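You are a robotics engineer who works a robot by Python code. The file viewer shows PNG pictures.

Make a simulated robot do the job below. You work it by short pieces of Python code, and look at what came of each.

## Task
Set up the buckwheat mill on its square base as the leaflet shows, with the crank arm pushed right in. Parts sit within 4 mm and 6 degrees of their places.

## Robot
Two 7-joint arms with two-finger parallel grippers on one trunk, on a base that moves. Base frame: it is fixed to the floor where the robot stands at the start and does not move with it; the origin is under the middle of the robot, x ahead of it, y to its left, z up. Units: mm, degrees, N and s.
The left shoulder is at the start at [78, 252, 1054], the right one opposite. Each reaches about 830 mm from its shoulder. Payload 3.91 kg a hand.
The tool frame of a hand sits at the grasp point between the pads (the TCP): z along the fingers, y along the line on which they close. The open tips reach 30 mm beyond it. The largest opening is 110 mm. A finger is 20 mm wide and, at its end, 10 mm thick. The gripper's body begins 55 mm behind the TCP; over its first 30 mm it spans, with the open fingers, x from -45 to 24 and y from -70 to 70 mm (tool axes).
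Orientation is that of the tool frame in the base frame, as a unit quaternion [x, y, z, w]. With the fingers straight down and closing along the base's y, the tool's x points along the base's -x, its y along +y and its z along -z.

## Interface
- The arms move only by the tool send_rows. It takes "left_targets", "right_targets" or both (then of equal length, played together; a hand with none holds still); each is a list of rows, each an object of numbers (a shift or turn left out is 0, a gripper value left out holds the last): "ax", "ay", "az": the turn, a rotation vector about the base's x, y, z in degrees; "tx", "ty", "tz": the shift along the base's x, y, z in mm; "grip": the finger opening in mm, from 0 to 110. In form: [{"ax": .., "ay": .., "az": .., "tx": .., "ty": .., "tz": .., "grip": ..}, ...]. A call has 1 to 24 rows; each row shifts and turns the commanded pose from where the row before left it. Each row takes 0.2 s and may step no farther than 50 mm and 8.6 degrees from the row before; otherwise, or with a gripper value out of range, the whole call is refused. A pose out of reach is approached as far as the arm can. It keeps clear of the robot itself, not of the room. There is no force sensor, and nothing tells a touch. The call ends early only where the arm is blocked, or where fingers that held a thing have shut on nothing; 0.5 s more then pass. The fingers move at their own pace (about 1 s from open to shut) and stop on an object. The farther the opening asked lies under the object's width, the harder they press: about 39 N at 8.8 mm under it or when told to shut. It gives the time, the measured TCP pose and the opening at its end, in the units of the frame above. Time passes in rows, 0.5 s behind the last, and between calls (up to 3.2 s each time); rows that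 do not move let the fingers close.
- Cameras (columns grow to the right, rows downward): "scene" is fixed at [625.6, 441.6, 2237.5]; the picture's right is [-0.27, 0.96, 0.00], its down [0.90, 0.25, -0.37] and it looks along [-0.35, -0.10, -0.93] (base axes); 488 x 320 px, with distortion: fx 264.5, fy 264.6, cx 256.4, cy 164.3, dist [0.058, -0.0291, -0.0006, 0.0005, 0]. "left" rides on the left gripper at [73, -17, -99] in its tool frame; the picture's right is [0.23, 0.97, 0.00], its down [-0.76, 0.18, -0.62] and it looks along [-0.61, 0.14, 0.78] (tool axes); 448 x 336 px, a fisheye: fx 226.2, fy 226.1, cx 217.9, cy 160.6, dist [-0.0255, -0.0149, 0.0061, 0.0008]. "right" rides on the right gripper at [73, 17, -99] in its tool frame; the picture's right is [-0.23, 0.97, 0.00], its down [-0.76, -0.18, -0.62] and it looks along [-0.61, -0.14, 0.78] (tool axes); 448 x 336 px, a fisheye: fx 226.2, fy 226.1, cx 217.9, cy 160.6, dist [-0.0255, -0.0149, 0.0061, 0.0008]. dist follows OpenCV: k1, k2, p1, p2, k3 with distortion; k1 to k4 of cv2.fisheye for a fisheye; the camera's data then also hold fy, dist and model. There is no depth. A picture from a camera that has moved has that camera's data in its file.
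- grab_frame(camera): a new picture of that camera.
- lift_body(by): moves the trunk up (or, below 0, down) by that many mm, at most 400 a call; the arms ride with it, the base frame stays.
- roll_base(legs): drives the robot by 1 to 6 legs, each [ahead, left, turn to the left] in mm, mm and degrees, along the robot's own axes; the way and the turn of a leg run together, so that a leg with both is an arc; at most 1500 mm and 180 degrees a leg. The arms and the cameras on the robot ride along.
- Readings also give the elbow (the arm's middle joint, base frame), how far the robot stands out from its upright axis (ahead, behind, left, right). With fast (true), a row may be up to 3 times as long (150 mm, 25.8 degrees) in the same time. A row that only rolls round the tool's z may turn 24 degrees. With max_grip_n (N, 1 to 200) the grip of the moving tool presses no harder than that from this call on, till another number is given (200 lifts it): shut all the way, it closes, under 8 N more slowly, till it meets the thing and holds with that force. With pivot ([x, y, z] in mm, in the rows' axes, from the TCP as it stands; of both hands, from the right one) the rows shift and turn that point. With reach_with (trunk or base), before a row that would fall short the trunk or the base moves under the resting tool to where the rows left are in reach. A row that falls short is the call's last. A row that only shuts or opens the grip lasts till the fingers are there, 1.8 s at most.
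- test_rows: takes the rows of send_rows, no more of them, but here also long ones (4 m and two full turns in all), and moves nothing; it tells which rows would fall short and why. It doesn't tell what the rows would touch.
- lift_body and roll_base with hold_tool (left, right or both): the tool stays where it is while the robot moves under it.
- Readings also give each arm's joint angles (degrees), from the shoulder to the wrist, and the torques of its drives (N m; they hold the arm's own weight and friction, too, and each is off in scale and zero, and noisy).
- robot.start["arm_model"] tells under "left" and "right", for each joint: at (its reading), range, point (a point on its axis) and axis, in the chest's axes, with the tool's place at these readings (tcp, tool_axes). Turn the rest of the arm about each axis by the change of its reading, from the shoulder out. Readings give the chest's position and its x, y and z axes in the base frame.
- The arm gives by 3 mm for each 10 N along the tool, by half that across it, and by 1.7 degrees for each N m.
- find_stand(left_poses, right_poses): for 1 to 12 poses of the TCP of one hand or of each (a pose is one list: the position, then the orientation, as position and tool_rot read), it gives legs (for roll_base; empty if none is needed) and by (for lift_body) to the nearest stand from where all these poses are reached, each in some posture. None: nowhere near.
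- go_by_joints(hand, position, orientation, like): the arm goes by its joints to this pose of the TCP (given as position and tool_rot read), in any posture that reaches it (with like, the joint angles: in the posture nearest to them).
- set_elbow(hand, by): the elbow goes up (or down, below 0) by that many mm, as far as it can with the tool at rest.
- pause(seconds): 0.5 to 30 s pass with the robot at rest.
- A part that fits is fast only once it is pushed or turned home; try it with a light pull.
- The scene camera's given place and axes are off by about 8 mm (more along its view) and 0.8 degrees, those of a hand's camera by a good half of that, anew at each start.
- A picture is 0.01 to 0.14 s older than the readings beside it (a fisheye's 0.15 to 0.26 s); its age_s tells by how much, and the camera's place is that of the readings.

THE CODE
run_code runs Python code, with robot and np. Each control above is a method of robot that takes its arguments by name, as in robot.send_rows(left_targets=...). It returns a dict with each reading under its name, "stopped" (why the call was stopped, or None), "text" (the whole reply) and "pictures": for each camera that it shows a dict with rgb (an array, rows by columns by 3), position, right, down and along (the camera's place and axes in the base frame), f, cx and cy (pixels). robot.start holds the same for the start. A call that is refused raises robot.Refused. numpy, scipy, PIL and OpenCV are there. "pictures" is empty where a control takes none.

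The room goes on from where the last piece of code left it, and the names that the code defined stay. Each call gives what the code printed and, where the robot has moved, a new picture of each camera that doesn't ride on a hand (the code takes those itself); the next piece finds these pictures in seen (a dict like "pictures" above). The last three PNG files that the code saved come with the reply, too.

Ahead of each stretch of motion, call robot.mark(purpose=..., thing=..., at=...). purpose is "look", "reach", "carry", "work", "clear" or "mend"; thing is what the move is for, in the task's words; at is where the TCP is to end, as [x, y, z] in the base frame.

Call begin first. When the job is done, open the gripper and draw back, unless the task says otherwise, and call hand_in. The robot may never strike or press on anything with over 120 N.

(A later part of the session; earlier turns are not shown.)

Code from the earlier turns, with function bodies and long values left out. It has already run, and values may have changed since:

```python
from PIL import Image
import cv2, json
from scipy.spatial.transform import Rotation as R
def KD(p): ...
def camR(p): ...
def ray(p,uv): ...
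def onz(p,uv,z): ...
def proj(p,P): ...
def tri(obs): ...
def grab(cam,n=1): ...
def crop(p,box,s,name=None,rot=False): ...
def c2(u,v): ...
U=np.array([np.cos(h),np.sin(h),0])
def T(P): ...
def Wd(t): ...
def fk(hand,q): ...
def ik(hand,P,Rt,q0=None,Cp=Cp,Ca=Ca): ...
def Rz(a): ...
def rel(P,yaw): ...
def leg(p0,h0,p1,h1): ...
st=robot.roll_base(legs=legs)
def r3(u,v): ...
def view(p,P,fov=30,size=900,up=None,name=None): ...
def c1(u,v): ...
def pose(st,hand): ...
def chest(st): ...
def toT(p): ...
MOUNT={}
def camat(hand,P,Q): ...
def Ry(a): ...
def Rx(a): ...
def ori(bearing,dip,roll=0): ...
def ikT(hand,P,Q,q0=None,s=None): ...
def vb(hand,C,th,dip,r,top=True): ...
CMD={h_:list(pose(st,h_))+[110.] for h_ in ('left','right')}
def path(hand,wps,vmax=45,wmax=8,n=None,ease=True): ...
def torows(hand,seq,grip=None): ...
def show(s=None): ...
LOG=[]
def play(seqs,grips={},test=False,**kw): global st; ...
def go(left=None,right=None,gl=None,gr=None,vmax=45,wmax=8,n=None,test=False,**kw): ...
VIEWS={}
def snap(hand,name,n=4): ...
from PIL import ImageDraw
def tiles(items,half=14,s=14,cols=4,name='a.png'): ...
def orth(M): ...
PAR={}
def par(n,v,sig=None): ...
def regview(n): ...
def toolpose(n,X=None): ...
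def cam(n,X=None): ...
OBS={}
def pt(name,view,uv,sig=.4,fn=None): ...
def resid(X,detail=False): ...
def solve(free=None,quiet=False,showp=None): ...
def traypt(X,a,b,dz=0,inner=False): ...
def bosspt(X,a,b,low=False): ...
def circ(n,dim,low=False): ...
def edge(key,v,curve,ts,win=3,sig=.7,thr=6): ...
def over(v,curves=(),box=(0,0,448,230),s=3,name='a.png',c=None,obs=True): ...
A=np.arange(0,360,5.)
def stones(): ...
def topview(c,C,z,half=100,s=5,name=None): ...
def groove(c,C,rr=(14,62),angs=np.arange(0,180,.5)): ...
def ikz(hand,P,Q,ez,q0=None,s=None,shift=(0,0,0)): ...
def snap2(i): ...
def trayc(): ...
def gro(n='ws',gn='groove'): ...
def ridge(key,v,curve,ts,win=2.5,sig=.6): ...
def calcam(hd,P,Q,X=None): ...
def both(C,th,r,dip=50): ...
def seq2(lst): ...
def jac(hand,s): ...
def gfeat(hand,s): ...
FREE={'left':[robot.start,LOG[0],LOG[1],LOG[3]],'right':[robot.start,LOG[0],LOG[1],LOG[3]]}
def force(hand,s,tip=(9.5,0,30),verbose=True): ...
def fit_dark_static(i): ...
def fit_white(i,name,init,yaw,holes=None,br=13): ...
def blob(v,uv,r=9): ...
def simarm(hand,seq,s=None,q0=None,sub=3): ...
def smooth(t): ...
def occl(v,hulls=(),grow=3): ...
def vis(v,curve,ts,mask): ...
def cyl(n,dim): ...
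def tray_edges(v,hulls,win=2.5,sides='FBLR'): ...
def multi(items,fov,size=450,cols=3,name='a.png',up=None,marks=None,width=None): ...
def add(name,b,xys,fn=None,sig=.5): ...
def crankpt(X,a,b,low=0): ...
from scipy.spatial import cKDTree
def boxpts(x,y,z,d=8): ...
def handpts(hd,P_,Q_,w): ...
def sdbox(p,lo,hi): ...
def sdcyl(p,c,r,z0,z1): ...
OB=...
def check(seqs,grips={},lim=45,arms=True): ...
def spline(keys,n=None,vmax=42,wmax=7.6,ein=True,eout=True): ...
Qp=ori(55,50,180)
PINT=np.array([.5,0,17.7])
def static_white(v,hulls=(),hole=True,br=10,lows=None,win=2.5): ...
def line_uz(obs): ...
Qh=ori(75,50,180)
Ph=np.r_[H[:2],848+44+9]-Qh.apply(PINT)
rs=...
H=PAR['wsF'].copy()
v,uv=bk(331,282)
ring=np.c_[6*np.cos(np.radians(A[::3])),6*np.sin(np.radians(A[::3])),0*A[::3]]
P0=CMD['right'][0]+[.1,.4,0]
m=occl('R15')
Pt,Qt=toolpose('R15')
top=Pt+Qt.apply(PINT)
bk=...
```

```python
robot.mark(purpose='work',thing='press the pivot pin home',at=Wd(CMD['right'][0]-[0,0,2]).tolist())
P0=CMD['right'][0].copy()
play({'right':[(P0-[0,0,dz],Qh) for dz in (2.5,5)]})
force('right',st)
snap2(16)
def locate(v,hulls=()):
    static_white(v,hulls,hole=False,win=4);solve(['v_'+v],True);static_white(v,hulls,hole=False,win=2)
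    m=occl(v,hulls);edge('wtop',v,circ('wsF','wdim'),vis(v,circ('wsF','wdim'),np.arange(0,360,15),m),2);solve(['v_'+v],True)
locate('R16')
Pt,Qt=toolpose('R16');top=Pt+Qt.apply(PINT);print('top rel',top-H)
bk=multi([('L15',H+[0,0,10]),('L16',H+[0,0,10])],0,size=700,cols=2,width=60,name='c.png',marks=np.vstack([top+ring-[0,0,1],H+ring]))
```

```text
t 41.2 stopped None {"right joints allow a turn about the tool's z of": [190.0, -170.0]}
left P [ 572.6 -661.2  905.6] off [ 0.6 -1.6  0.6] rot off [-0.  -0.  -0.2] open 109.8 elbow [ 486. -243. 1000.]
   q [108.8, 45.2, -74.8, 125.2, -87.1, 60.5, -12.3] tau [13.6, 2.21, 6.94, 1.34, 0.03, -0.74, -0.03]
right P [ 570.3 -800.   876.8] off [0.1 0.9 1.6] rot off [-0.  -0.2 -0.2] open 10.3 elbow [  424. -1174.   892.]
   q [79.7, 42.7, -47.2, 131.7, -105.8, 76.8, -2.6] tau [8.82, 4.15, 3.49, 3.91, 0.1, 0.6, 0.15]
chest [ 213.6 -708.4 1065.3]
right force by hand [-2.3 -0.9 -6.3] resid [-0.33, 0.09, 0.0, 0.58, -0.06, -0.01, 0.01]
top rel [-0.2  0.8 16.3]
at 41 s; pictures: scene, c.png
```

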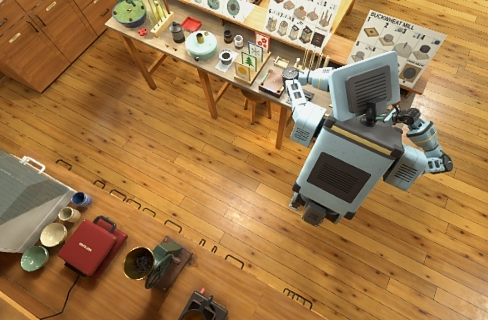

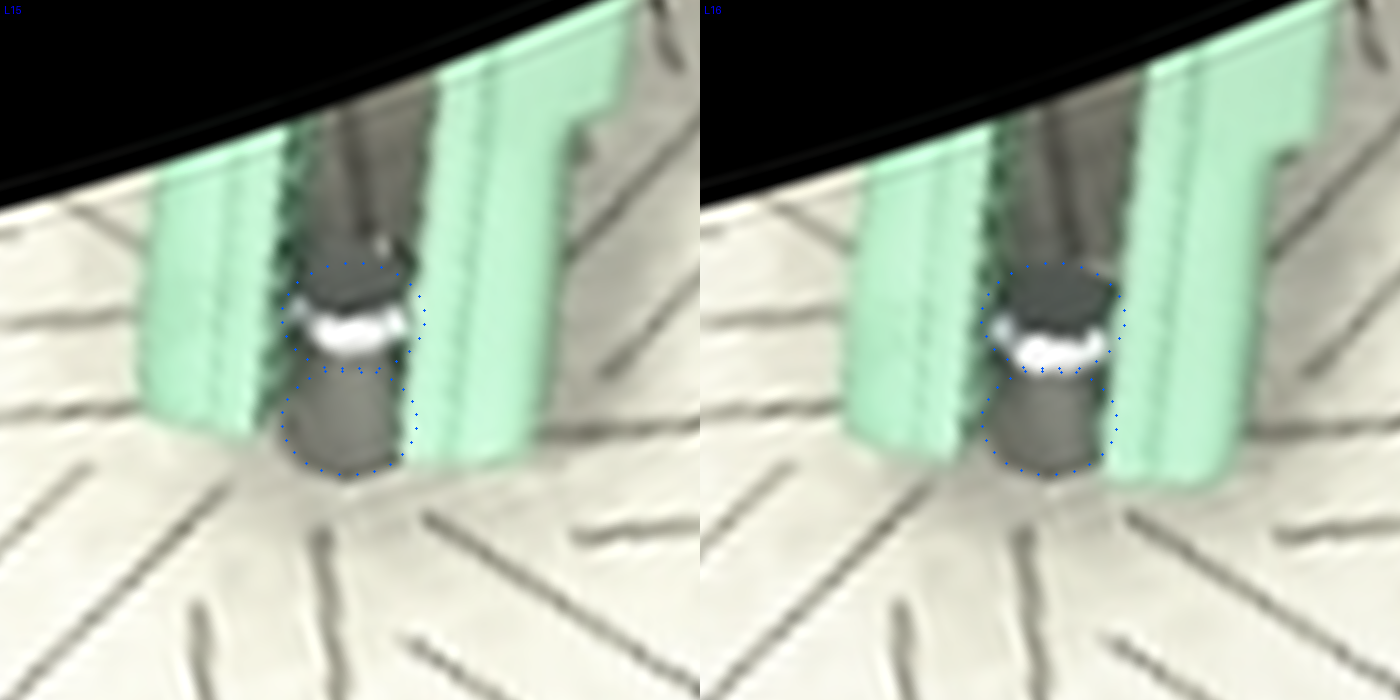

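```python
def sockP(c,b,dz=-25): return np.array(c[:3])+[70*np.cos(np.radians(b)),70*np.sin(np.radians(b)),dz]
def unwrap(c,C,b0,half=25,s=12,zc=None,Rr=70,tilt=None):
    n=int(2*half*s);g=np.mgrid[0:n,0:n];x=(g[1]+.5)/s-half;z=half-(g[0]+.5)/s
    o=np.stack([np.sqrt(Rr**2-x**2),x,z-25],-1).reshape(-1,3);o=Rz(b0).apply(o)
    uv=proj(c,np.array(C[:3])+o).reshape(n,n,2).astype(np.float32)
    return cv2.remap(c['rgb'],uv[...,0],uv[...,1],cv2.INTER_CUBIC)
def unw(vs,C,b0,name='a.png',gain=2.2,cols=3):
    out=Image.new('RGB',(450*cols,450*((len(vs)+cols-1)//cols)))
    for i,v in enumerate(vs):
        im=Image.fromarray(np.clip(unwrap(cam(v),C,b0,22.5,10)*gain,0,255).astype(np.uint8));d=ImageDraw.Draw(im);d.text((4,4),v,fill=(255,255,0))
        for k in range(25,450,50):
            for j in range(25,450,50): d.point([k,j],fill=(255,255,0));d.point([k+1,j],fill=(255,255,0))
        out.paste(im,(450*(i%cols),450*(i//cols)))
    out.save(name)
unw(['R1','R3','R4','R5','R6','R7'],PAR['ds'],-125)
print('feed bearing',np.degrees(np.arctan2(*(PAR['feed']-PAR['ds'])[[1,0]])),PAR['feed']-PAR['ds'])
c0=calcam('left',np.zeros(3),R.identity())
for a in ((133,637),(1121,751),(218,495),(1078,640),(50,830),(1172,920)):
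    d=ray(c0,np.array(a)/3-.33);print(c0['position']+d*(23-c0['position'][0])/d[0])
```

```text
feed bearing 54.84765033125274 [17.2 24.4 -3.2]
[ 23.  -54.1 -75.2]
[ 23.   52.8 -76. ]
[ 23.  -54.  -54.5]
[ 23.   54.1 -57.7]
[ 23.  -53.9 -96.4]
[ 23.   51.7 -99.6]
at 41 s; pictures: a.png
```

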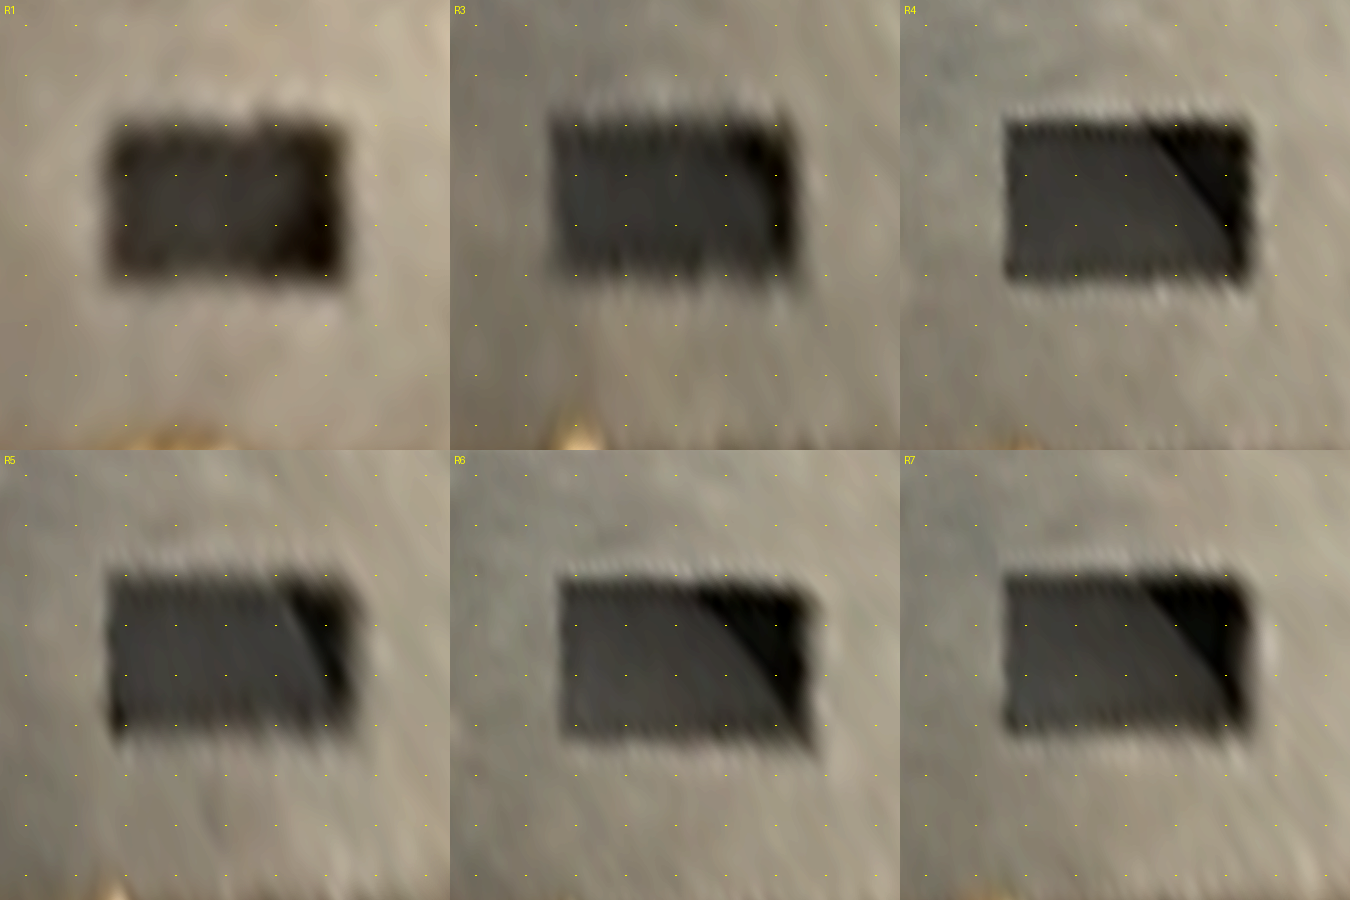

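```python
bk=multi([('L1',(770,-350,810)),('L3',(770,-350,830)),('R1',(770,-370,820)),('R2',(770,-340,930))],0,size=650,cols=2,width=200,name='a.png',marks=[[u_,v_,z_] for u_ in (758,790) for v_ in (-380,-300) for z_ in (805,850,900,940)])
vq=view(cam('R2'),(540,-525,1110),60,900,name='b.png')
crop(seen['scene'],(280,30,460,190),7,'c.png');
```

```text
at 41 s; pictures: a.png, b.png, c.png
```

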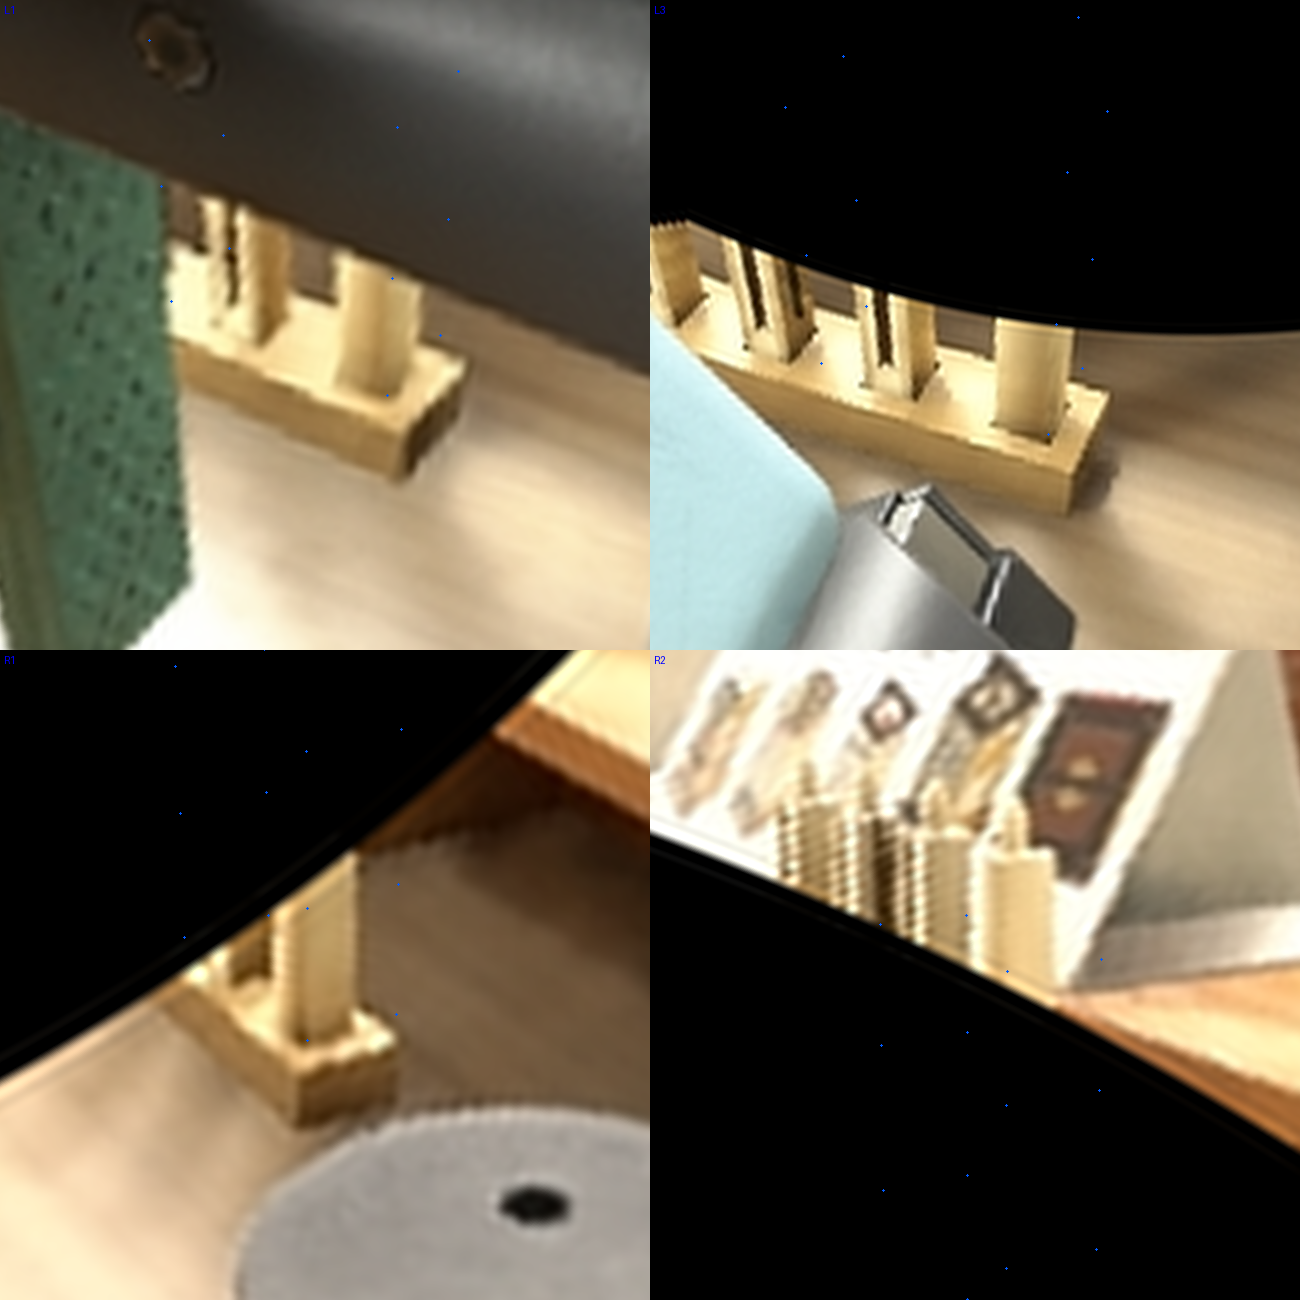

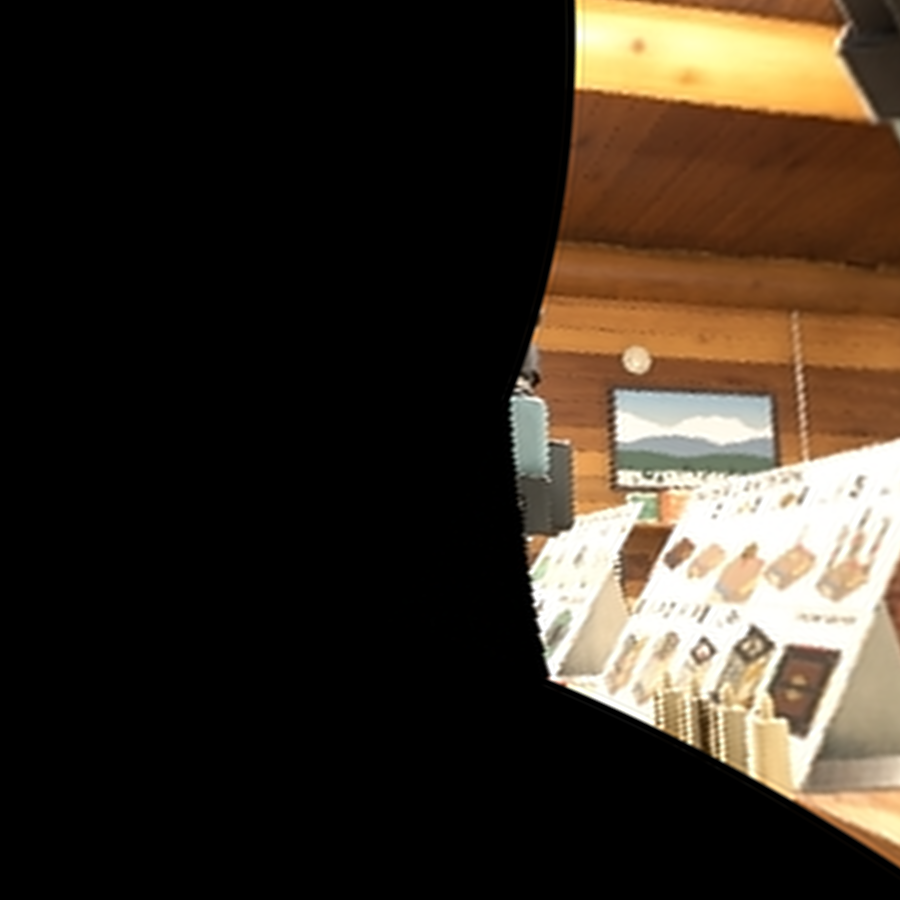

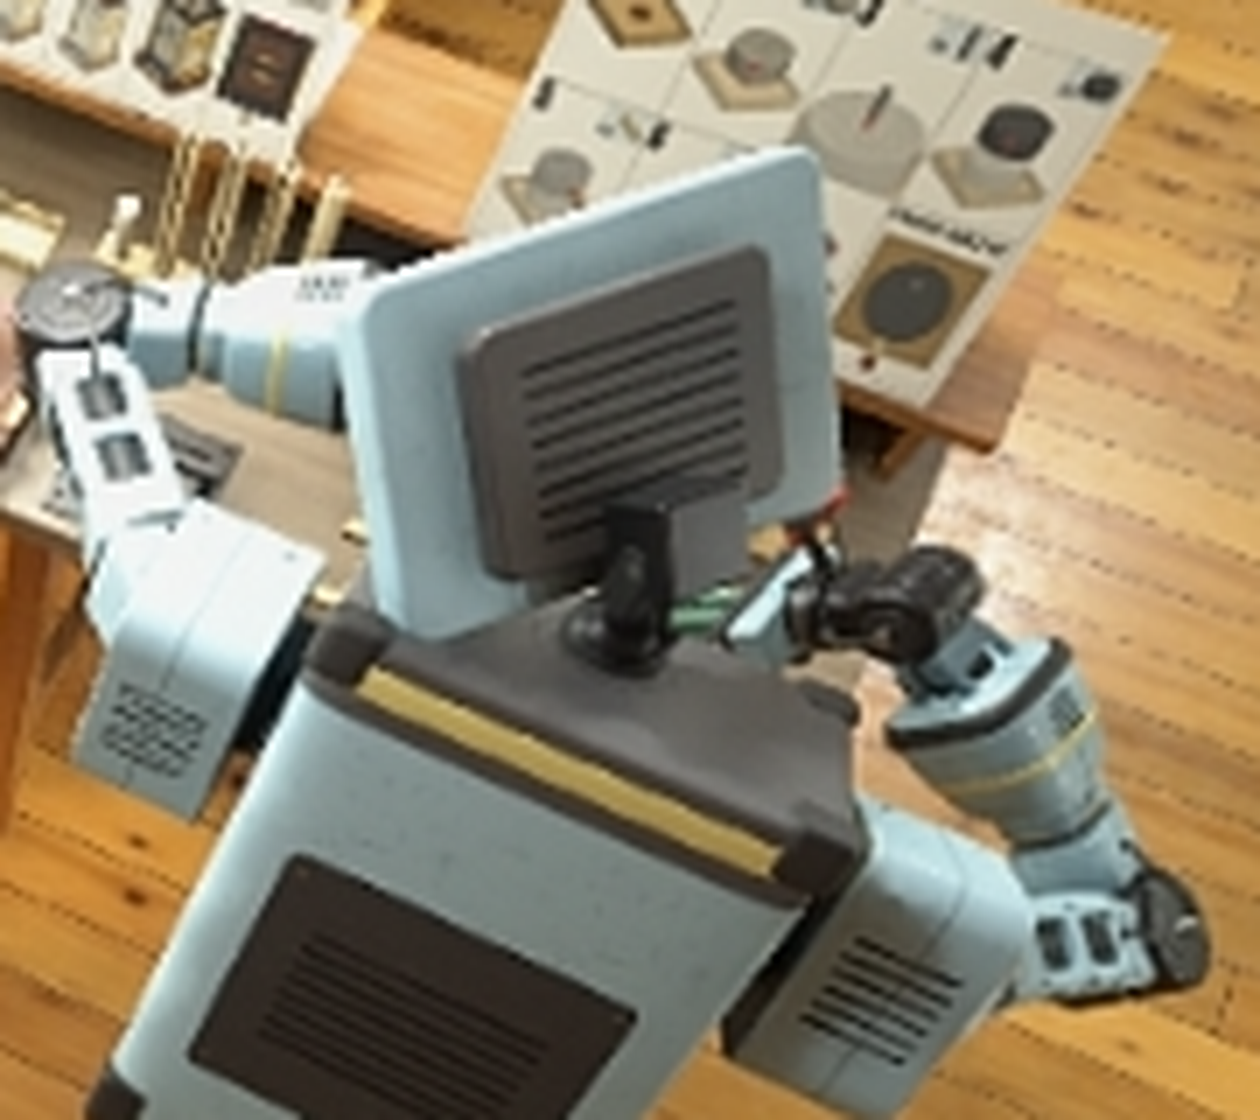

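```python
OB['posts']=lambda p:sdbox(p,(756,-382,780),(779,-190,993))
OB['pinset']=lambda p:sdcyl(p,(573,-790),6,847,866)
def handpts(hd,P_,Q_,w):
    a=np.radians(np.arange(0,360,20.));sp=np.array([[np.cos(x)*np.cos(y),np.sin(x)*np.cos(y),np.sin(y)] for x in a for y in np.radians(np.arange(-80,81,20))])
    pts=[boxpts((-45,24),(-55,55),(-105,-55)),boxpts((-30,24),(-55,55),(-118,-105)),np.array([[36*np.cos(x),36*np.sin(x),z] for x in a for z in range(-160,-115,10)]),sp*54+[0,0,-190],MOUNT[hd][0]+[5,0,-8]+sp*22]
    for sy in (-1,1):
        pts+=[boxpts((-10,10),(sy*w/2,sy*(w/2+10)),(-3,30),5),boxpts((-10,10),(sy*w/2,sy*(w/2+16)),(-55,-3),6),boxpts((-18,18),(sy*w/2,sy*(w/2+15)),(-80,-52))]
    return P_+Q_.apply(np.vstack(pts))
def armpts(el,wr):
    d=(el-wr);L_=np.linalg.norm(d);d/=L_;e1=np.cross(d,[0,0,1.]);e1/=np.linalg.norm(e1);e2=np.cross(d,e1);a=np.radians(np.arange(0,360,15.))
    ring_=np.cos(a)[:,None]*e1+np.sin(a)[:,None]*e2
    return np.vstack([wr+d*s_+ring_*r_ for s_,r_ in ((40,45),(75,82),(100,84),(130,78),(160,68),(200,52),(240,50),(L_-35,60),(L_,68),(L_+35,55),(L_+55,20))])
def check(seqs,grips={},lim=45,q0={},start=0):
    res={};n=len(next(iter(seqs.values())));hp={};qe={}
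    for hd in ('left','right'):
        sq_=seqs.get(hd,[tuple(CMD[hd][:2])]*n);g=grips.get(hd);g=[CMD[hd][2]]*n if g is None else (g if np.ndim(g) else [g]*n)
        full=[]
        for i in range(start,n):
            if i>start: a=sq_[i-1];full.append(((a[0]+sq_[i][0])/2,R.concatenate([a[1],sq_[i][1]]).mean(),g[max(i-2,0)],i-.5))
            full.append((*sq_[i],g[max(i-1,0)] if i<n-1 else g[-1],i))
        hp[hd]=[(handpts(hd,*f[:3]),f[3]) for f in full]
        if hd not in seqs: continue
        for p,i in hp[hd]:
            for k,f in OB.items(): res[hd,k]=min(res.get((hd,k),(1e9,0)),(round(float(f(p).min())),i))
        o=simarm(hd,sq_,q0=q0.get(hd));qe[hd]=o[-1][0]
        for i,(q,el,wr,e) in enumerate(o):
            p=armpts(el,wr)
            for k,f in OB.items(): res[hd+' arm',k]=min(res.get((hd+' arm',k),(1e9,0)),(round(float(f(p).min())),i))
        print(hd,'end q',o[-1][0].round(),'elbow',o[-1][1].round(),'max j4,j6',np.max([x[0][[3,5]] for x in o],0),'ik err',round(max(x[3] for x in o),1))
    res['hands']=min((round(float(cKDTree(a).query(b)[0].min())),i) for (a,i),(b,_) in zip(hp['left'],hp['right']))
    print({k:v for k,v in res.items() if v[0]<lim or k=='hands'});return qe
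TIP=np.array([9.5,0,29.7])
def vt(hand,C,th,dip,x):
    """tool pose with the fingertip corners at radial x from C, at C's height"""
    P_,Q_=vb(hand,C,th,dip,x);return P_-Q_.apply(TIP),Q_
DIP={'left':50,'right':64}
def two(C,th,x,dz=(0,0)): return {hd:vt(hd,np.array(C)+[0,0,d],th,DIP[hd],x) for hd,d in zip(('left','right'),dz)}
Cd=np.r_[PAR['ds'][:2],802.];TH=11
hov=two(Cd+[0,0,62],TH,58)
P0=CMD['right'][0].copy()
rk=[(P0+[0,0,40],Qh),(np.array([655,-715,912.]),ori(88,57,180)),hov['right']]
lk=[tuple(CMD['left'][:2]),(np.array([630,-545,912.]),ori(-84,50,180)),hov['left']]
n=max(len(spline(rk)),len(spline(lk)));app={'right':spline(rk,n),'left':spline(lk,n)}
print('approach',n);qe=check(app,{'right':110})
dn=seq2([two(Cd+[0,0,dz],TH,x) for dz,x in ((45,55),(22,54),(5,52),(0,48),(0,43))])
print('down');qe=check(dn,{'right':110},q0=qe)
dark_ob=OB.pop('dark')
Ce=np.r_[H[:2],802+57.5]
for the in (-44,):
    lst=[two(Cd+[-du,0,dz],TH,36) for du,dz in ((0,12),(3,30),(12,55))]
    for t in np.linspace(0,1,13)[1:]:
        s_=smooth(t);C=Cd+[-12,0,0];C=C+(Ce-C)*s_;C[2]=np.interp(t,[0,.15,.3,.8,1],[857,885,895,895,888]);lst.append(two(C,TH+(the-TH)*smooth(max(0,(t-.2)/.8)),36))
    lst.append(two(Ce,the,36))
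    print('carry');q2=check(seq2(lst),{'right':106,'left':106},q0=qe)
OB['dark']=dark_ob
for nm,P_,Q_ in (('crank pick',(753,-815,828),ori(90,88,180)),('pre',(418,-790,902),ori(0,88,180)),('in',(473,-790,902),ori(0,88,180))):
    for ez in (900,1000,1100): print(nm,ez,ikz('right',np.array(P_),Q_,ez,q0=q2['right']))
```

```text
approach 7
left end q [104.  61. -70. 100. -71.  65. -45.] elbow [ 420. -183. 1004.] max j4,j6 [125.3  65.1] ik err 0.0
right end q [107.  -0. -61.  63. -99.  89. -44.] elbow [ 551. -938.  981.] max j4,j6 [126.9  88.7] ik err 0.0
{('left', 'leaflet'): (29, 6), ('left', 'posts'): (11, 6), ('left', 'dark'): (17, 5), ('right', 'shelf'): (12, 6), ('right', 'leaflet'): (10, 6), ('right', 'white'): (36, 1.5), ('right', 'dark'): (23, 6), ('right', 'pinset'): (44, 0.5), 'hands': (80, 0)}
down
left end q [ 98.  58. -73.  98. -74.  59. -48.] elbow [ 425. -192.  980.] max j4,j6 [100.1  63.3] ik err 0.0
right end q [ 102.   -2.  -64.   60. -102.   83.  -47.] elbow [ 543. -927.  952.] max j4,j6 [62.5 87.3] ik err 0.0
{('left', 'table'): (9, 3), ('left', 'leaflet'): (30, 0), ('left', 'posts'): (14, 0), ('left', 'postbase'): (29, 3), ('left', 'dark'): (-1, 4), ('right', 'table'): (13, 3), ('right', 'shelf'): (8, 1), ('right', 'leaflet'): (7, 0.5), ('right', 'dark'): (-1, 4), 'hands': (76, 4)}
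carry
left end q [109.  18. -76.  86. -67.  82. -67.] elbow [ 554. -389.  983.] max j4,j6 [110.5  84.1] ik err 0.0
right end q [  89.   41.  -54.  142. -114.   97.   39.] elbow [  453. -1166.   921.] max j4,j6 [142.   99.6] ik err 6.5
{('left', 'table'): (21, 0), ('left', 'leaflet'): (30, 0), ('left', 'posts'): (16, 0), ('left', 'postbase'): (44, 0), ('left', 'tray'): (42, 15), ('left', 'white'): (3, 15), ('right', 'table'): (25, 0), ('right', 'shelf'): (13, 0), ('right', 'leaflet'): (11, 0), ('right', 'white'): (6, 15), 'hands': (62, 0)}
crank pick 900 ([93, 9, -45, 74, -131, 113, -47], 0.0, [525, -999, 910])
crank pick 1000 ([112, 19, -79, 74, -101, 93, -37], 0.0, [544, -1048, 1000])
crank pick 1100 ([133, 17, -114, 74, -73, 71, -38], 0.0, [548, -1038, 1100])
pre 900 ([107, 18, -69, 142, -87, 113, 121], 9.8, [541, -1041, 977])
pre 1000 ([111, 19, -71, 142, -86, 109, 121], 9.8, [544, -1048, 997])
pre 1100 ([130, 23, -87, 142, -82, 90, 118], 9.8, [540, -1066, 1097])
in 900 ([106, 23, -67, 136, -91, 113, 109], 0.0, [532, -1068, 975])
in 1000 ([111, 24, -71, 136, -90, 108, 109], 0.0, [535, -1077, 1000])
in 1100 ([131, 27, -89, 136, -84, 88, 107], 0.0, [530, -1092, 1100])
at 41 s; pictures: none, as the robot has not moved
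```

```python
st_real=st;TH=9;DIP={'left':50,'right':65}
for back in (35,50):
    st=dict(st_real);st['chest position']=np.array(st_real['chest position'])-U*back
    print('=== back',back)
    hov=two(Cd+[0,0,62],TH,54)
    rk=[(P0+[-back,0,45],Qh),(np.array([640,-715,915.]),ori(88,57,180)),hov['right']]
    lk=[(CMD['left'][0]-[back,0,0],CMD['left'][1]),(np.array([620,-540,912.]),ori(-84,50,180)),hov['left']]
    n=max(len(spline(rk)),len(spline(lk)));app={'right':spline(rk,n),'left':spline(lk,n)}
    qe=check(app,{'right':110},lim=25)
    dn=seq2([two(Cd+[0,0,dz],TH,x) for dz,x in ((45,53),(22,52),(5,51),(0,48),(0,43))])
    qe=check(dn,{'right':110},q0=qe,lim=25)
    dark_ob=OB.pop('dark');the=-46
    lst=[two(Cd+[-du,0,dz],TH,36) for du,dz in ((0,12),(3,30),(12,55))]
    for t in np.linspace(0,1,13)[1:]:
        s_=smooth(t);C=Cd+[-12,0,0];C=C+(Ce-C)*s_;C[2]=np.interp(t,[0,.15,.3,.8,1],[857,885,895,895,888]);lst.append(two(C,TH+(the-TH)*smooth(max(0,(t-.2)/.8)),36))
    lst.append(two(Ce,the,36))
    q2=check(seq2(lst),{'right':106,'left':106},q0=qe,lim=25)
    OB['dark']=dark_ob
    for nm,P_,Q_ in (('crank pick',(753,-815,828),ori(90,88,180)),('pre',(418,-790,902),ori(0,88,180)),('in',(473,-790,902),ori(0,88,180)),('sq',*two(Cd,TH,27)['right'])):
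        print(nm,ikz('right',np.array(P_),Q_,1000,q0=q2['right']))
st=st_real
```

```text
=== back 35
left end q [105.  54. -70.  89. -70.  69. -51.] elbow [ 415. -207. 1000.] max j4,j6 [124.7  69.1] ik err 0.0
right end q [ 111.   -5.  -61.   50. -100.   88.  -50.] elbow [ 517. -911. 1000.] max j4,j6 [127.   88.4] ik err 0.0
{('left', 'posts'): (10, 7), ('left', 'dark'): (16, 6), ('right', 'shelf'): (16, 7), ('right', 'leaflet'): (11, 7), ('right', 'dark'): (21, 7), 'hands': (81, 0)}
left end q [100.  52. -72.  87. -72.  63. -55.] elbow [ 417. -215.  975.] max j4,j6 [89.1 67.5] ik err 0.0
right end q [ 106.   -7.  -64.   47. -102.   82.  -53.] elbow [ 509. -900.  972.] max j4,j6 [49.6 86.4] ik err 0.0
{('left', 'table'): (9, 3), ('left', 'posts'): (10, 0), ('left', 'dark'): (-1, 4), ('right', 'table'): (13, 3), ('right', 'shelf'): (13, 0.5), ('right', 'leaflet'): (9, 1), ('right', 'dark'): (-1, 4), 'hands': (73, 4)}
left end q [110.  13. -76.  74. -66.  87. -75.] elbow [ 525. -414.  990.] max j4,j6 [100.5  89. ] ik err 0.0
right end q [  91.   40.  -55.  137. -115.   96.   37.] elbow [  425. -1161.   925.] max j4,j6 [136.7  99.1] ik err 0.0
{('left', 'table'): (21, 0), ('left', 'posts'): (10, 0), ('left', 'white'): (3, 15), ('right', 'shelf'): (17, 0), ('right', 'leaflet'): (11, 0), ('right', 'white'): (6, 15), 'hands': (59, 0)}
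crank pick ([112, 14, -76, 62, -103, 93, -45], 0.0, [516, -1018, 1000])
pre ([111, 23, -72, 139, -89, 108, 113], 0.0, [502, -1070, 1000])
in ([111, 25, -71, 130, -92, 108, 101], 0.0, [497, -1083, 1000])
sq ([112, -7, -79, 44, -87, 75, -52], 0.0, [514, -894, 1000])
=== back 50
left end q [106.  52. -70.  85. -70.  70. -53.] elbow [ 410. -216.  999.] max j4,j6 [124.1  70.2] ik err 0.0
right end q [113.  -8. -61.  42. -99.  87. -54.] elbow [ 501. -895. 1011.] max j4,j6 [126.6  88.2] ik err 0.0
{('left', 'posts'): (10, 7), ('left', 'dark'): (16, 6), ('right', 'shelf'): (16, 7), ('right', 'leaflet'): (11, 7), ('right', 'dark'): (21, 7), 'hands': (81, 0)}
left end q [101.  50. -72.  83. -72.  65. -56.] elbow [ 412. -225.  974.] max j4,j6 [84.9 68.7] ik err 0.0
right end q [ 108.  -10.  -63.   38. -101.   82.  -58.] elbow [ 493. -882.  984.] max j4,j6 [41.5 85.9] ik err 0.0
{('left', 'table'): (9, 3), ('left', 'posts'): (10, 0), ('left', 'dark'): (-1, 4), ('right', 'table'): (13, 3), ('right', 'shelf'): (13, 0.5), ('right', 'leaflet'): (9, 1), ('right', 'dark'): (-1, 4), 'hands': (73, 4)}
left end q [111.  12. -75.  69. -66.  89. -78.] elbow [ 512. -424.  993.] max j4,j6 [96.6 90.5] ik err 0.0
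right end q [  91.   40.  -55.  134. -115.   95.   35.] elbow [  412. -1159.   927.] max j4,j6 [133.7  98.3] ik err 0.0
{('left', 'table'): (21, 0), ('left', 'posts'): (10, 0), ('left', 'white'): (3, 15), ('right', 'shelf'): (17, 0), ('right', 'leaflet'): (11, 0), ('right', 'white'): (6, 15), 'hands': (59, 0)}
crank pick ([112, 11, -74, 56, -105, 94, -49], 0.0, [503, -1002, 1000])
pre ([111, 24, -71, 137, -89, 108, 110], 0.0, [485, -1075, 1000])
in ([111, 26, -71, 127, -92, 108, 98], 0.0, [482, -1084, 1000])
sq ([111, -12, -72, 34, -92, 78, -58], 0.0, [493, -869, 1000])
at 41 s; pictures: none, as the robot has not moved
```

```python
P0=CMD['right'][0].copy()
robot.mark(purpose='clear',thing='pivot pin',at=Wd(P0+[0,0,42]).tolist())
play({'right':[(P0+[0,0,dz],Qh) for dz in (1.5,3,12,30,42)]},{'right':110})
FREE['right'].append(st)
snap2(17)
locate('R17');pinh=[H+boxpts((-7,7),(-7,7),(0,18))];locate('L17',pinh+[handpts('right',*toolpose('R17'),110)[-200:]])
bk=multi([('R17',H+[0,0,10]),('L17',H+[0,0,10])],0,size=700,cols=2,width=60,name='c.png',marks=np.vstack([H+ring+[0,0,15],H+ring]))
sh=np.array([35,0,0.]);tg=two(Cd+sh,TH,28)
r=play({hd:spline([tuple(CMD[hd][:2]),two(Cd+sh+[0,0,62],TH,54)[hd],two(Cd+sh,TH,50)[hd],tg[hd]],12) for hd in tg},test=True)
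```

```text
t 42.6 stopped None {"right joints allow a turn about the tool's z of": [180.0, -170.0]}
left P [ 572.8 -661.2  905.5] off [ 0.8 -1.6  0.5] rot off [-0.  -0.  -0.2] open 109.8 elbow [ 486. -243. 1000.]
   q [108.8, 45.2, -74.8, 125.2, -87.1, 60.5, -12.3] tau [13.96, 2.18, 7.25, 1.15, 0.03, -0.68, -0.02]
right P [ 567.6 -800.6  915.2] off [-2.6  0.3 -2. ] rot off [0.1 0.1 0.3] open 110.2 elbow [  442. -1169.   909.]
   q [84.8, 41.5, -44.8, 132.2, -100.9, 80.7, 0.4] tau [12.45, 3.29, 6.07, 3.33, -0.25, -0.5, 0.18]
chest [ 214.  -708.4 1065.2]
every row is in reach
at 43 s; pictures: scene, c.png
```

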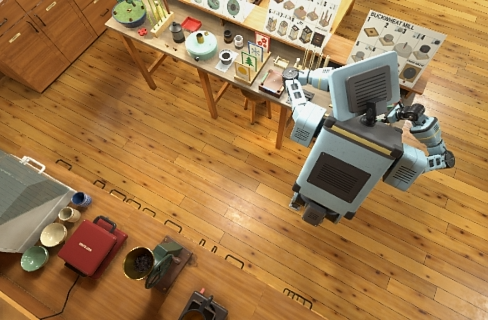

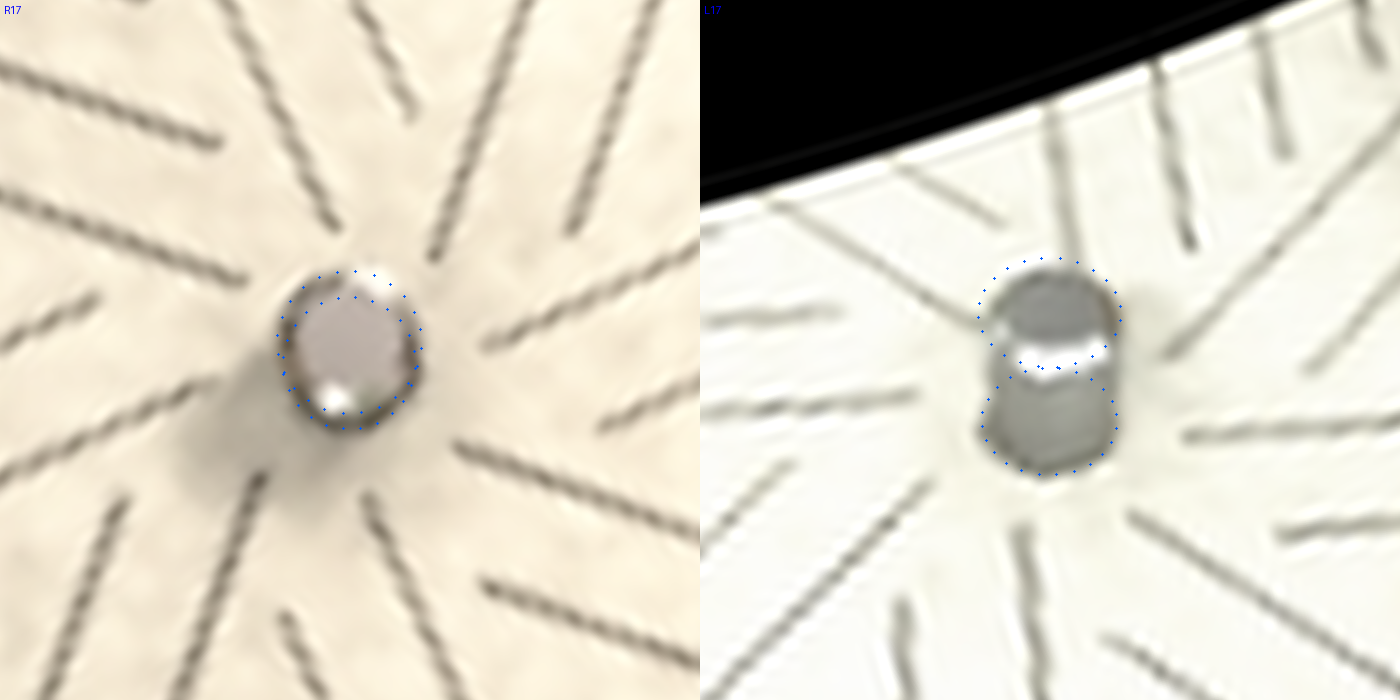

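```python
robot.mark(purpose='reach',thing='dark upper millstone',at=Wd(two(Cd,TH,44)['right'][0]).tolist())
st=robot.roll_base(legs=[[-35,0,0]]);LOG.append(st)
print(st['robot x, y, heading'],T(np.r_[st['robot x, y, heading'][:2],0]))
snap2(18)
for hd in ('left','right'): CMD[hd][:2]=VIEWS[hd[0].upper()+'18']['mean']
show()
hov=two(Cd+[-4,0,60],TH,54)
rk=[tuple(CMD['right'][:2]),(np.array([640,-712,915.]),ori(88,57,180)),hov['right']]
lk=[tuple(CMD['left'][:2]),(np.array([620,-545,910.]),ori(-84,50,180)),hov['left']]
n=max(len(spline(rk)),len(spline(lk)))+1;app={'right':spline(rk,n),'left':spline(lk,n)}
qe=check(app);r=play(app,test=True)
```

```text
[31.7, 714.6, 167.1] [ 117.6 -705.6    0. ]
t 43.9 stopped None {}
left P [ 537.5 -659.9  904.5] off [-0.9  0.3 -0.2] rot off [ 0.1 -0.  -0.1] open 109.8 elbow [ 450. -245. 1001.]
   q [108.8, 45.2, -74.8, 125.3, -87.1, 60.5, -12.3] tau [14.29, 1.69, 7.51, 1.3, 0.1, -0.73, -0.05]
right P [ 534.  -799.5  915.4] off [0.1 0.2 0.2] rot off [-0.   0.1  0.1] open 110.2 elbow [  406. -1171.   911.]
   q [84.7, 41.5, -44.7, 132.1, -100.9, 80.7, 0.4] tau [12.42, 2.67, 5.93, 2.92, -0.28, -0.54, 0.14]
chest [ 178.3 -709.  1065.4]
left end q [105.  55. -70.  90. -70.  69. -51.] elbow [ 412. -205.  999.] max j4,j6 [124.3  68.7] ik err 0.0
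right end q [ 110.   -5.  -61.   51. -100.   88.  -49.] elbow [ 517. -914.  997.] max j4,j6 [127.7  88.4] ik err 0.0
{('left', 'leaflet'): (29, 8), ('left', 'posts'): (14, 8), ('left', 'dark'): (13, 7), ('right', 'shelf'): (19, 8), ('right', 'leaflet'): (14, 8), ('right', 'white'): (38, 0.5), ('right', 'pinset'): (33, 0), ('right', 'dark'): (18, 8), 'hands': (77, 0)}
every row is in reach
at 44 s; pictures: scene
```

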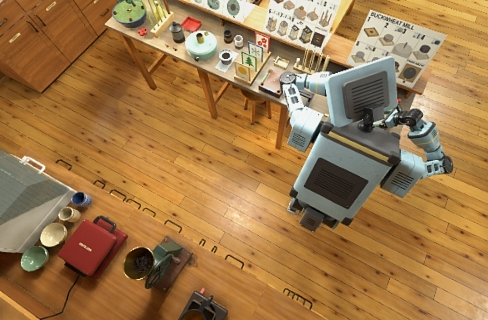

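```python
for v in ('L18','R18'): locate(v,pinh);print(PAR['v_'+v])
if max(np.abs(PAR['v_'+v][:3]).max() for v in ('L18','R18'))<3:
    for hd in ('left','right'): CMD[hd][:2]=toolpose(hd[0].upper()+'18')
    play(app)
    for hd in FREE: FREE[hd].append(st)
    snap2(19)
    pc=[[u_,v_,z_] for u_ in (757,777) for v_ in (-381,) for z_ in range(805,995,10)]
    over('L19',[cyl('ds','ddim'),pc],box=(0,0,448,336),name='a.png');over('R19',[cyl('ds','ddim'),pc],box=(0,0,448,336),name='b.png')
```

```text
[-1.7 -1.2  0.2 -0.   0.  -0. ]
[-0.7 -0.4  1.7 -0.   0.  -0. ]
t 46.2 stopped None {"left joints allow a turn about the tool's z of": [120.0, -230.0], "right joints allow a turn about the tool's z of": [220.0, -120.0]}
left P [ 700.6 -472.2  878.1] off [ 0.1  1.8 -0.5] rot off [-0.2  0.1 -0.1] open 109.8 elbow [ 411. -205.  996.]
   q [104.0, 54.5, -68.4, 89.9, -70.3, 69.4, -51.2] tau [15.93, 4.87, 8.2, 2.26, 0.35, -0.54, -0.01]
right P [ 725.2 -626.7  884.9] off [ 0.5  0.9 -0. ] rot off [-0.2 -0.  -0.1] open 110.2 elbow [ 514. -911.  997.]
   q [110.3, -5.0, -61.6, 50.4, -99.8, 87.5, -49.4] tau [19.35, -0.69, 4.88, 4.93, -0.08, -0.25, 0.2]
chest [ 177.3 -708.9 1065.8]
at 46 s; pictures: scene, a.png, b.png
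```

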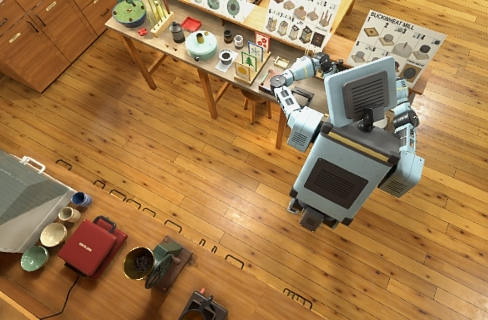

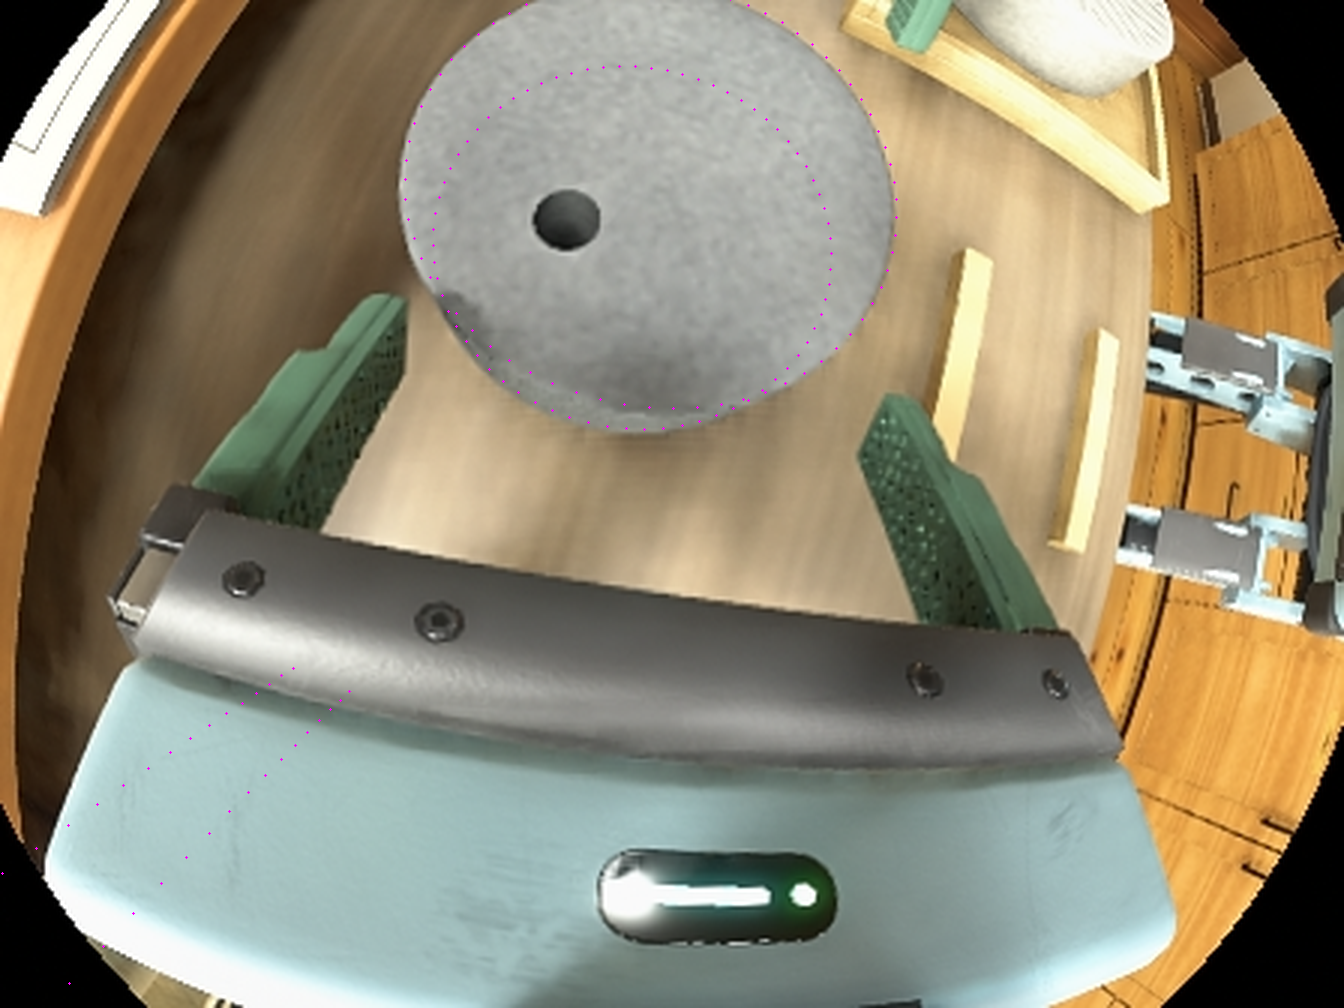

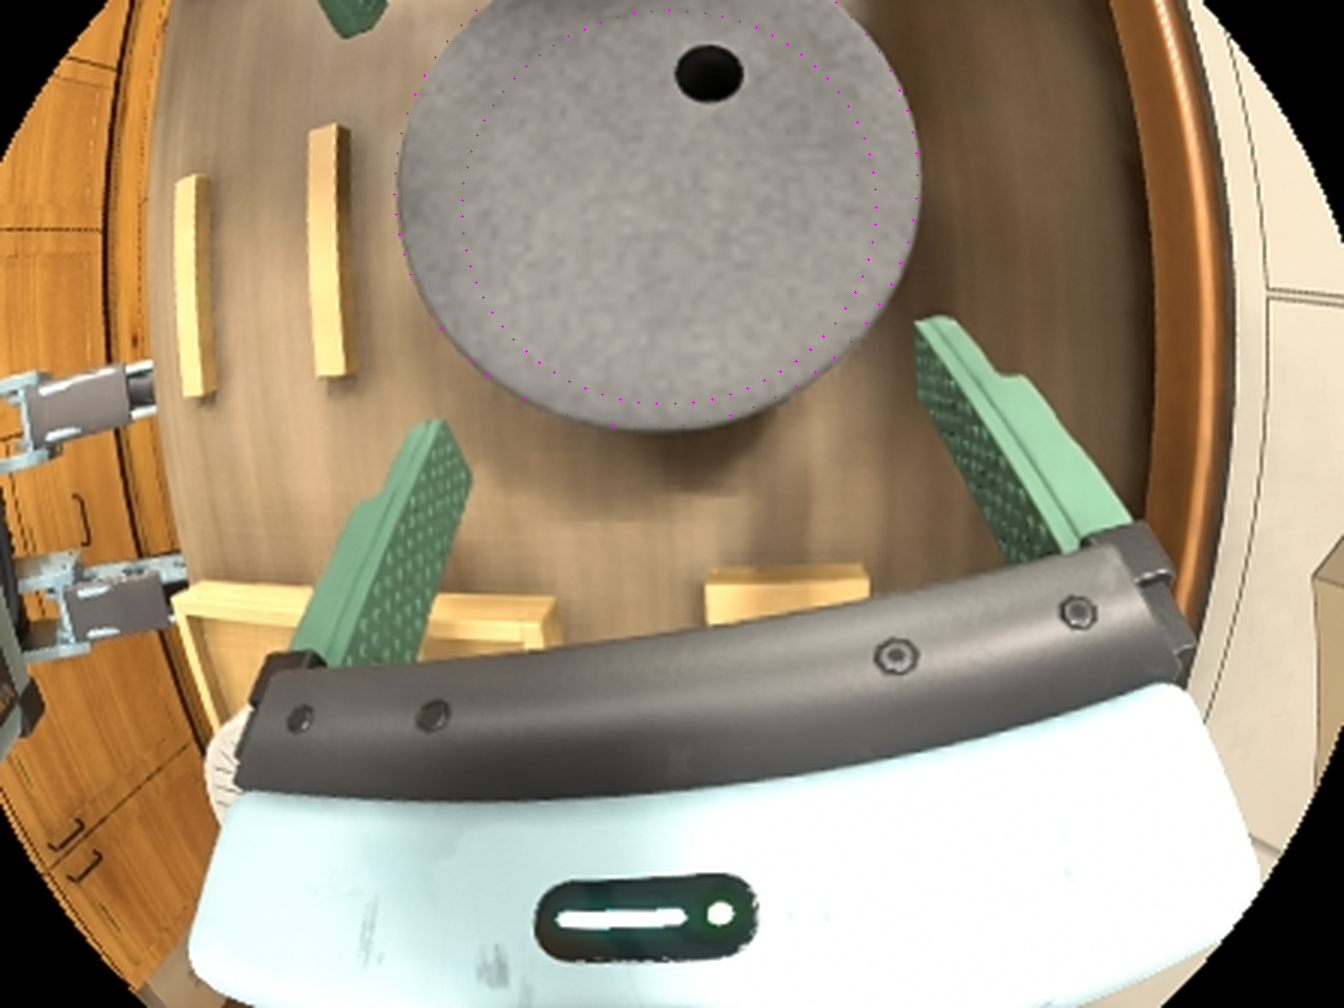

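```python
pt('feed','L19',blob('L19',np.array([566,219])/3,15),.3);pt('feed','R19',blob('R19',np.array([709,73])/3,15),.3)
edge('dtop','L19',circ('ds','ddim'),np.arange(-210,30,12),3);edge('dtop','R19',circ('ds','ddim'),np.arange(0,360,12),3);edge('dlow','L19',circ('ds','ddim',True),np.arange(70,130,10),3)
solve(['ds','feed','ddim','v_L19','v_R19'])
for hd in ('left','right'): print(hd,toolpose(hd[0].upper()+'19')[0]-CMD[hd][0])
Cd=np.r_[PAR['ds'][:2],802.]
off=np.mean([toolpose(hd[0].upper()+'19')[0]-CMD[hd][0] for hd in ('left','right')],0);print(off)
Cd=Cd-off*[1,1,0]
prof=[(-2,48,53,110),(0,26,52,110),(0,6,51,110),(0,0,48,110),(0,0,44,110),(0,0,40,110),(0,0,36,110),(0,0,32,99),(0,0,29,99),(0,0,28,99)]
sq=seq2([two(Cd+[du,0,dz],TH,x) for du,dz,x,g in prof]);gg=[p_[3] for p_ in prof]
r=play(sq,{'left':gg,'right':gg},test=True)
if 'every row is in reach' in r['text']:
    play(sq,{'left':gg,'right':gg})
    for hd in ('left','right'): force(hd,st)
    snap2(20)
    for v in ('L20','R20'): P_,Q_=toolpose(v);print(v,'tip',P_+Q_.apply(TIP))
    over('L20',[cyl('ds','ddim')],box=(0,0,448,260),name='a.png');over('R20',[cyl('ds','ddim')],box=(0,0,448,260),name='b.png')
```

```text
ds [717.09, -553.37, 842.65] +- [0.1, 0.1, 0.2]
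feed [734.23, -528.87, 839.3] +- [0.2, 0.2, 0.3]
ddim [69.3, 50.52] +- [0.1, 0.4]
v_L19 [-0.51, -1.64, -0.18, 0.01, -0.01, -0.01] +- [0.2, 0.3, 0.4, 0.1, 0.1, 0.1]
v_R19 [-0.7, 0.5, 0.38, 0.01, 0.01, 0.01] +- [0.2, 0.2, 0.4, 0.1, 0.1, 0.1]
big: {('prior', 'm_right'): 1.4, ('prior', 'fing'): 1.8, ('sqFR', 'R7'): 1.4, ('crFR', 'L10'): 1.4, ('crBR', 'L9'): 1.6, ('crFLl', 'L10'): 1.5, ('crFRl', 'L9'): 1.9, ('wtop', 'L17'): 1.3}
left [-1.1  0.2 -0.5]
right [ 0.2  1.5 -0.7]
[-0.5  0.8 -0.6]
every row is in reach
t 48.3 stopped None {"left joints allow a turn about the tool's z of": [120.0, -230.0], "right joints allow a turn about the tool's z of": [230.0, -120.0]}
left P [ 708.  -484.3  819.2] off [-1.1 16.2  0.6] rot off [1.9 0.5 0.2] open 106.3 elbow [ 421. -217.  975.]
   q [100.5, 51.2, -71.9, 86.7, -73.9, 64.7, -53.2] tau [17.77, -12.41, 9.57, 8.71, 3.49, -3.91, 0.11]
right P [ 730.  -615.9  823.1] off [  4.8 -13.1  -1.8] rot off [-2.1 -0.1 -0. ] open 105.9 elbow [ 505. -890.  978.]
   q [107.1, -8.5, -64.7, 42.9, -102.2, 82.8, -53.9] tau [19.59, -18.4, 7.04, 11.08, 3.45, -5.13, 0.47]
chest [ 175.9 -709.1 1065.3]
left force by hand [  8.4 -29.9  -2.4] resid [0.45, -0.07, -0.25, -0.12, 0.01, 0.01, 0.12]
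right force by hand [ 4.3 31.2 -2.8] resid [0.59, -0.43, -0.44, -0.1, -0.01, 0.03, 0.22]
L20 tip [ 711.7 -510.3  802. ]
R20 tip [ 726.4 -596.5  799.7]
at 48 s; pictures: scene, a.png, b.png
```

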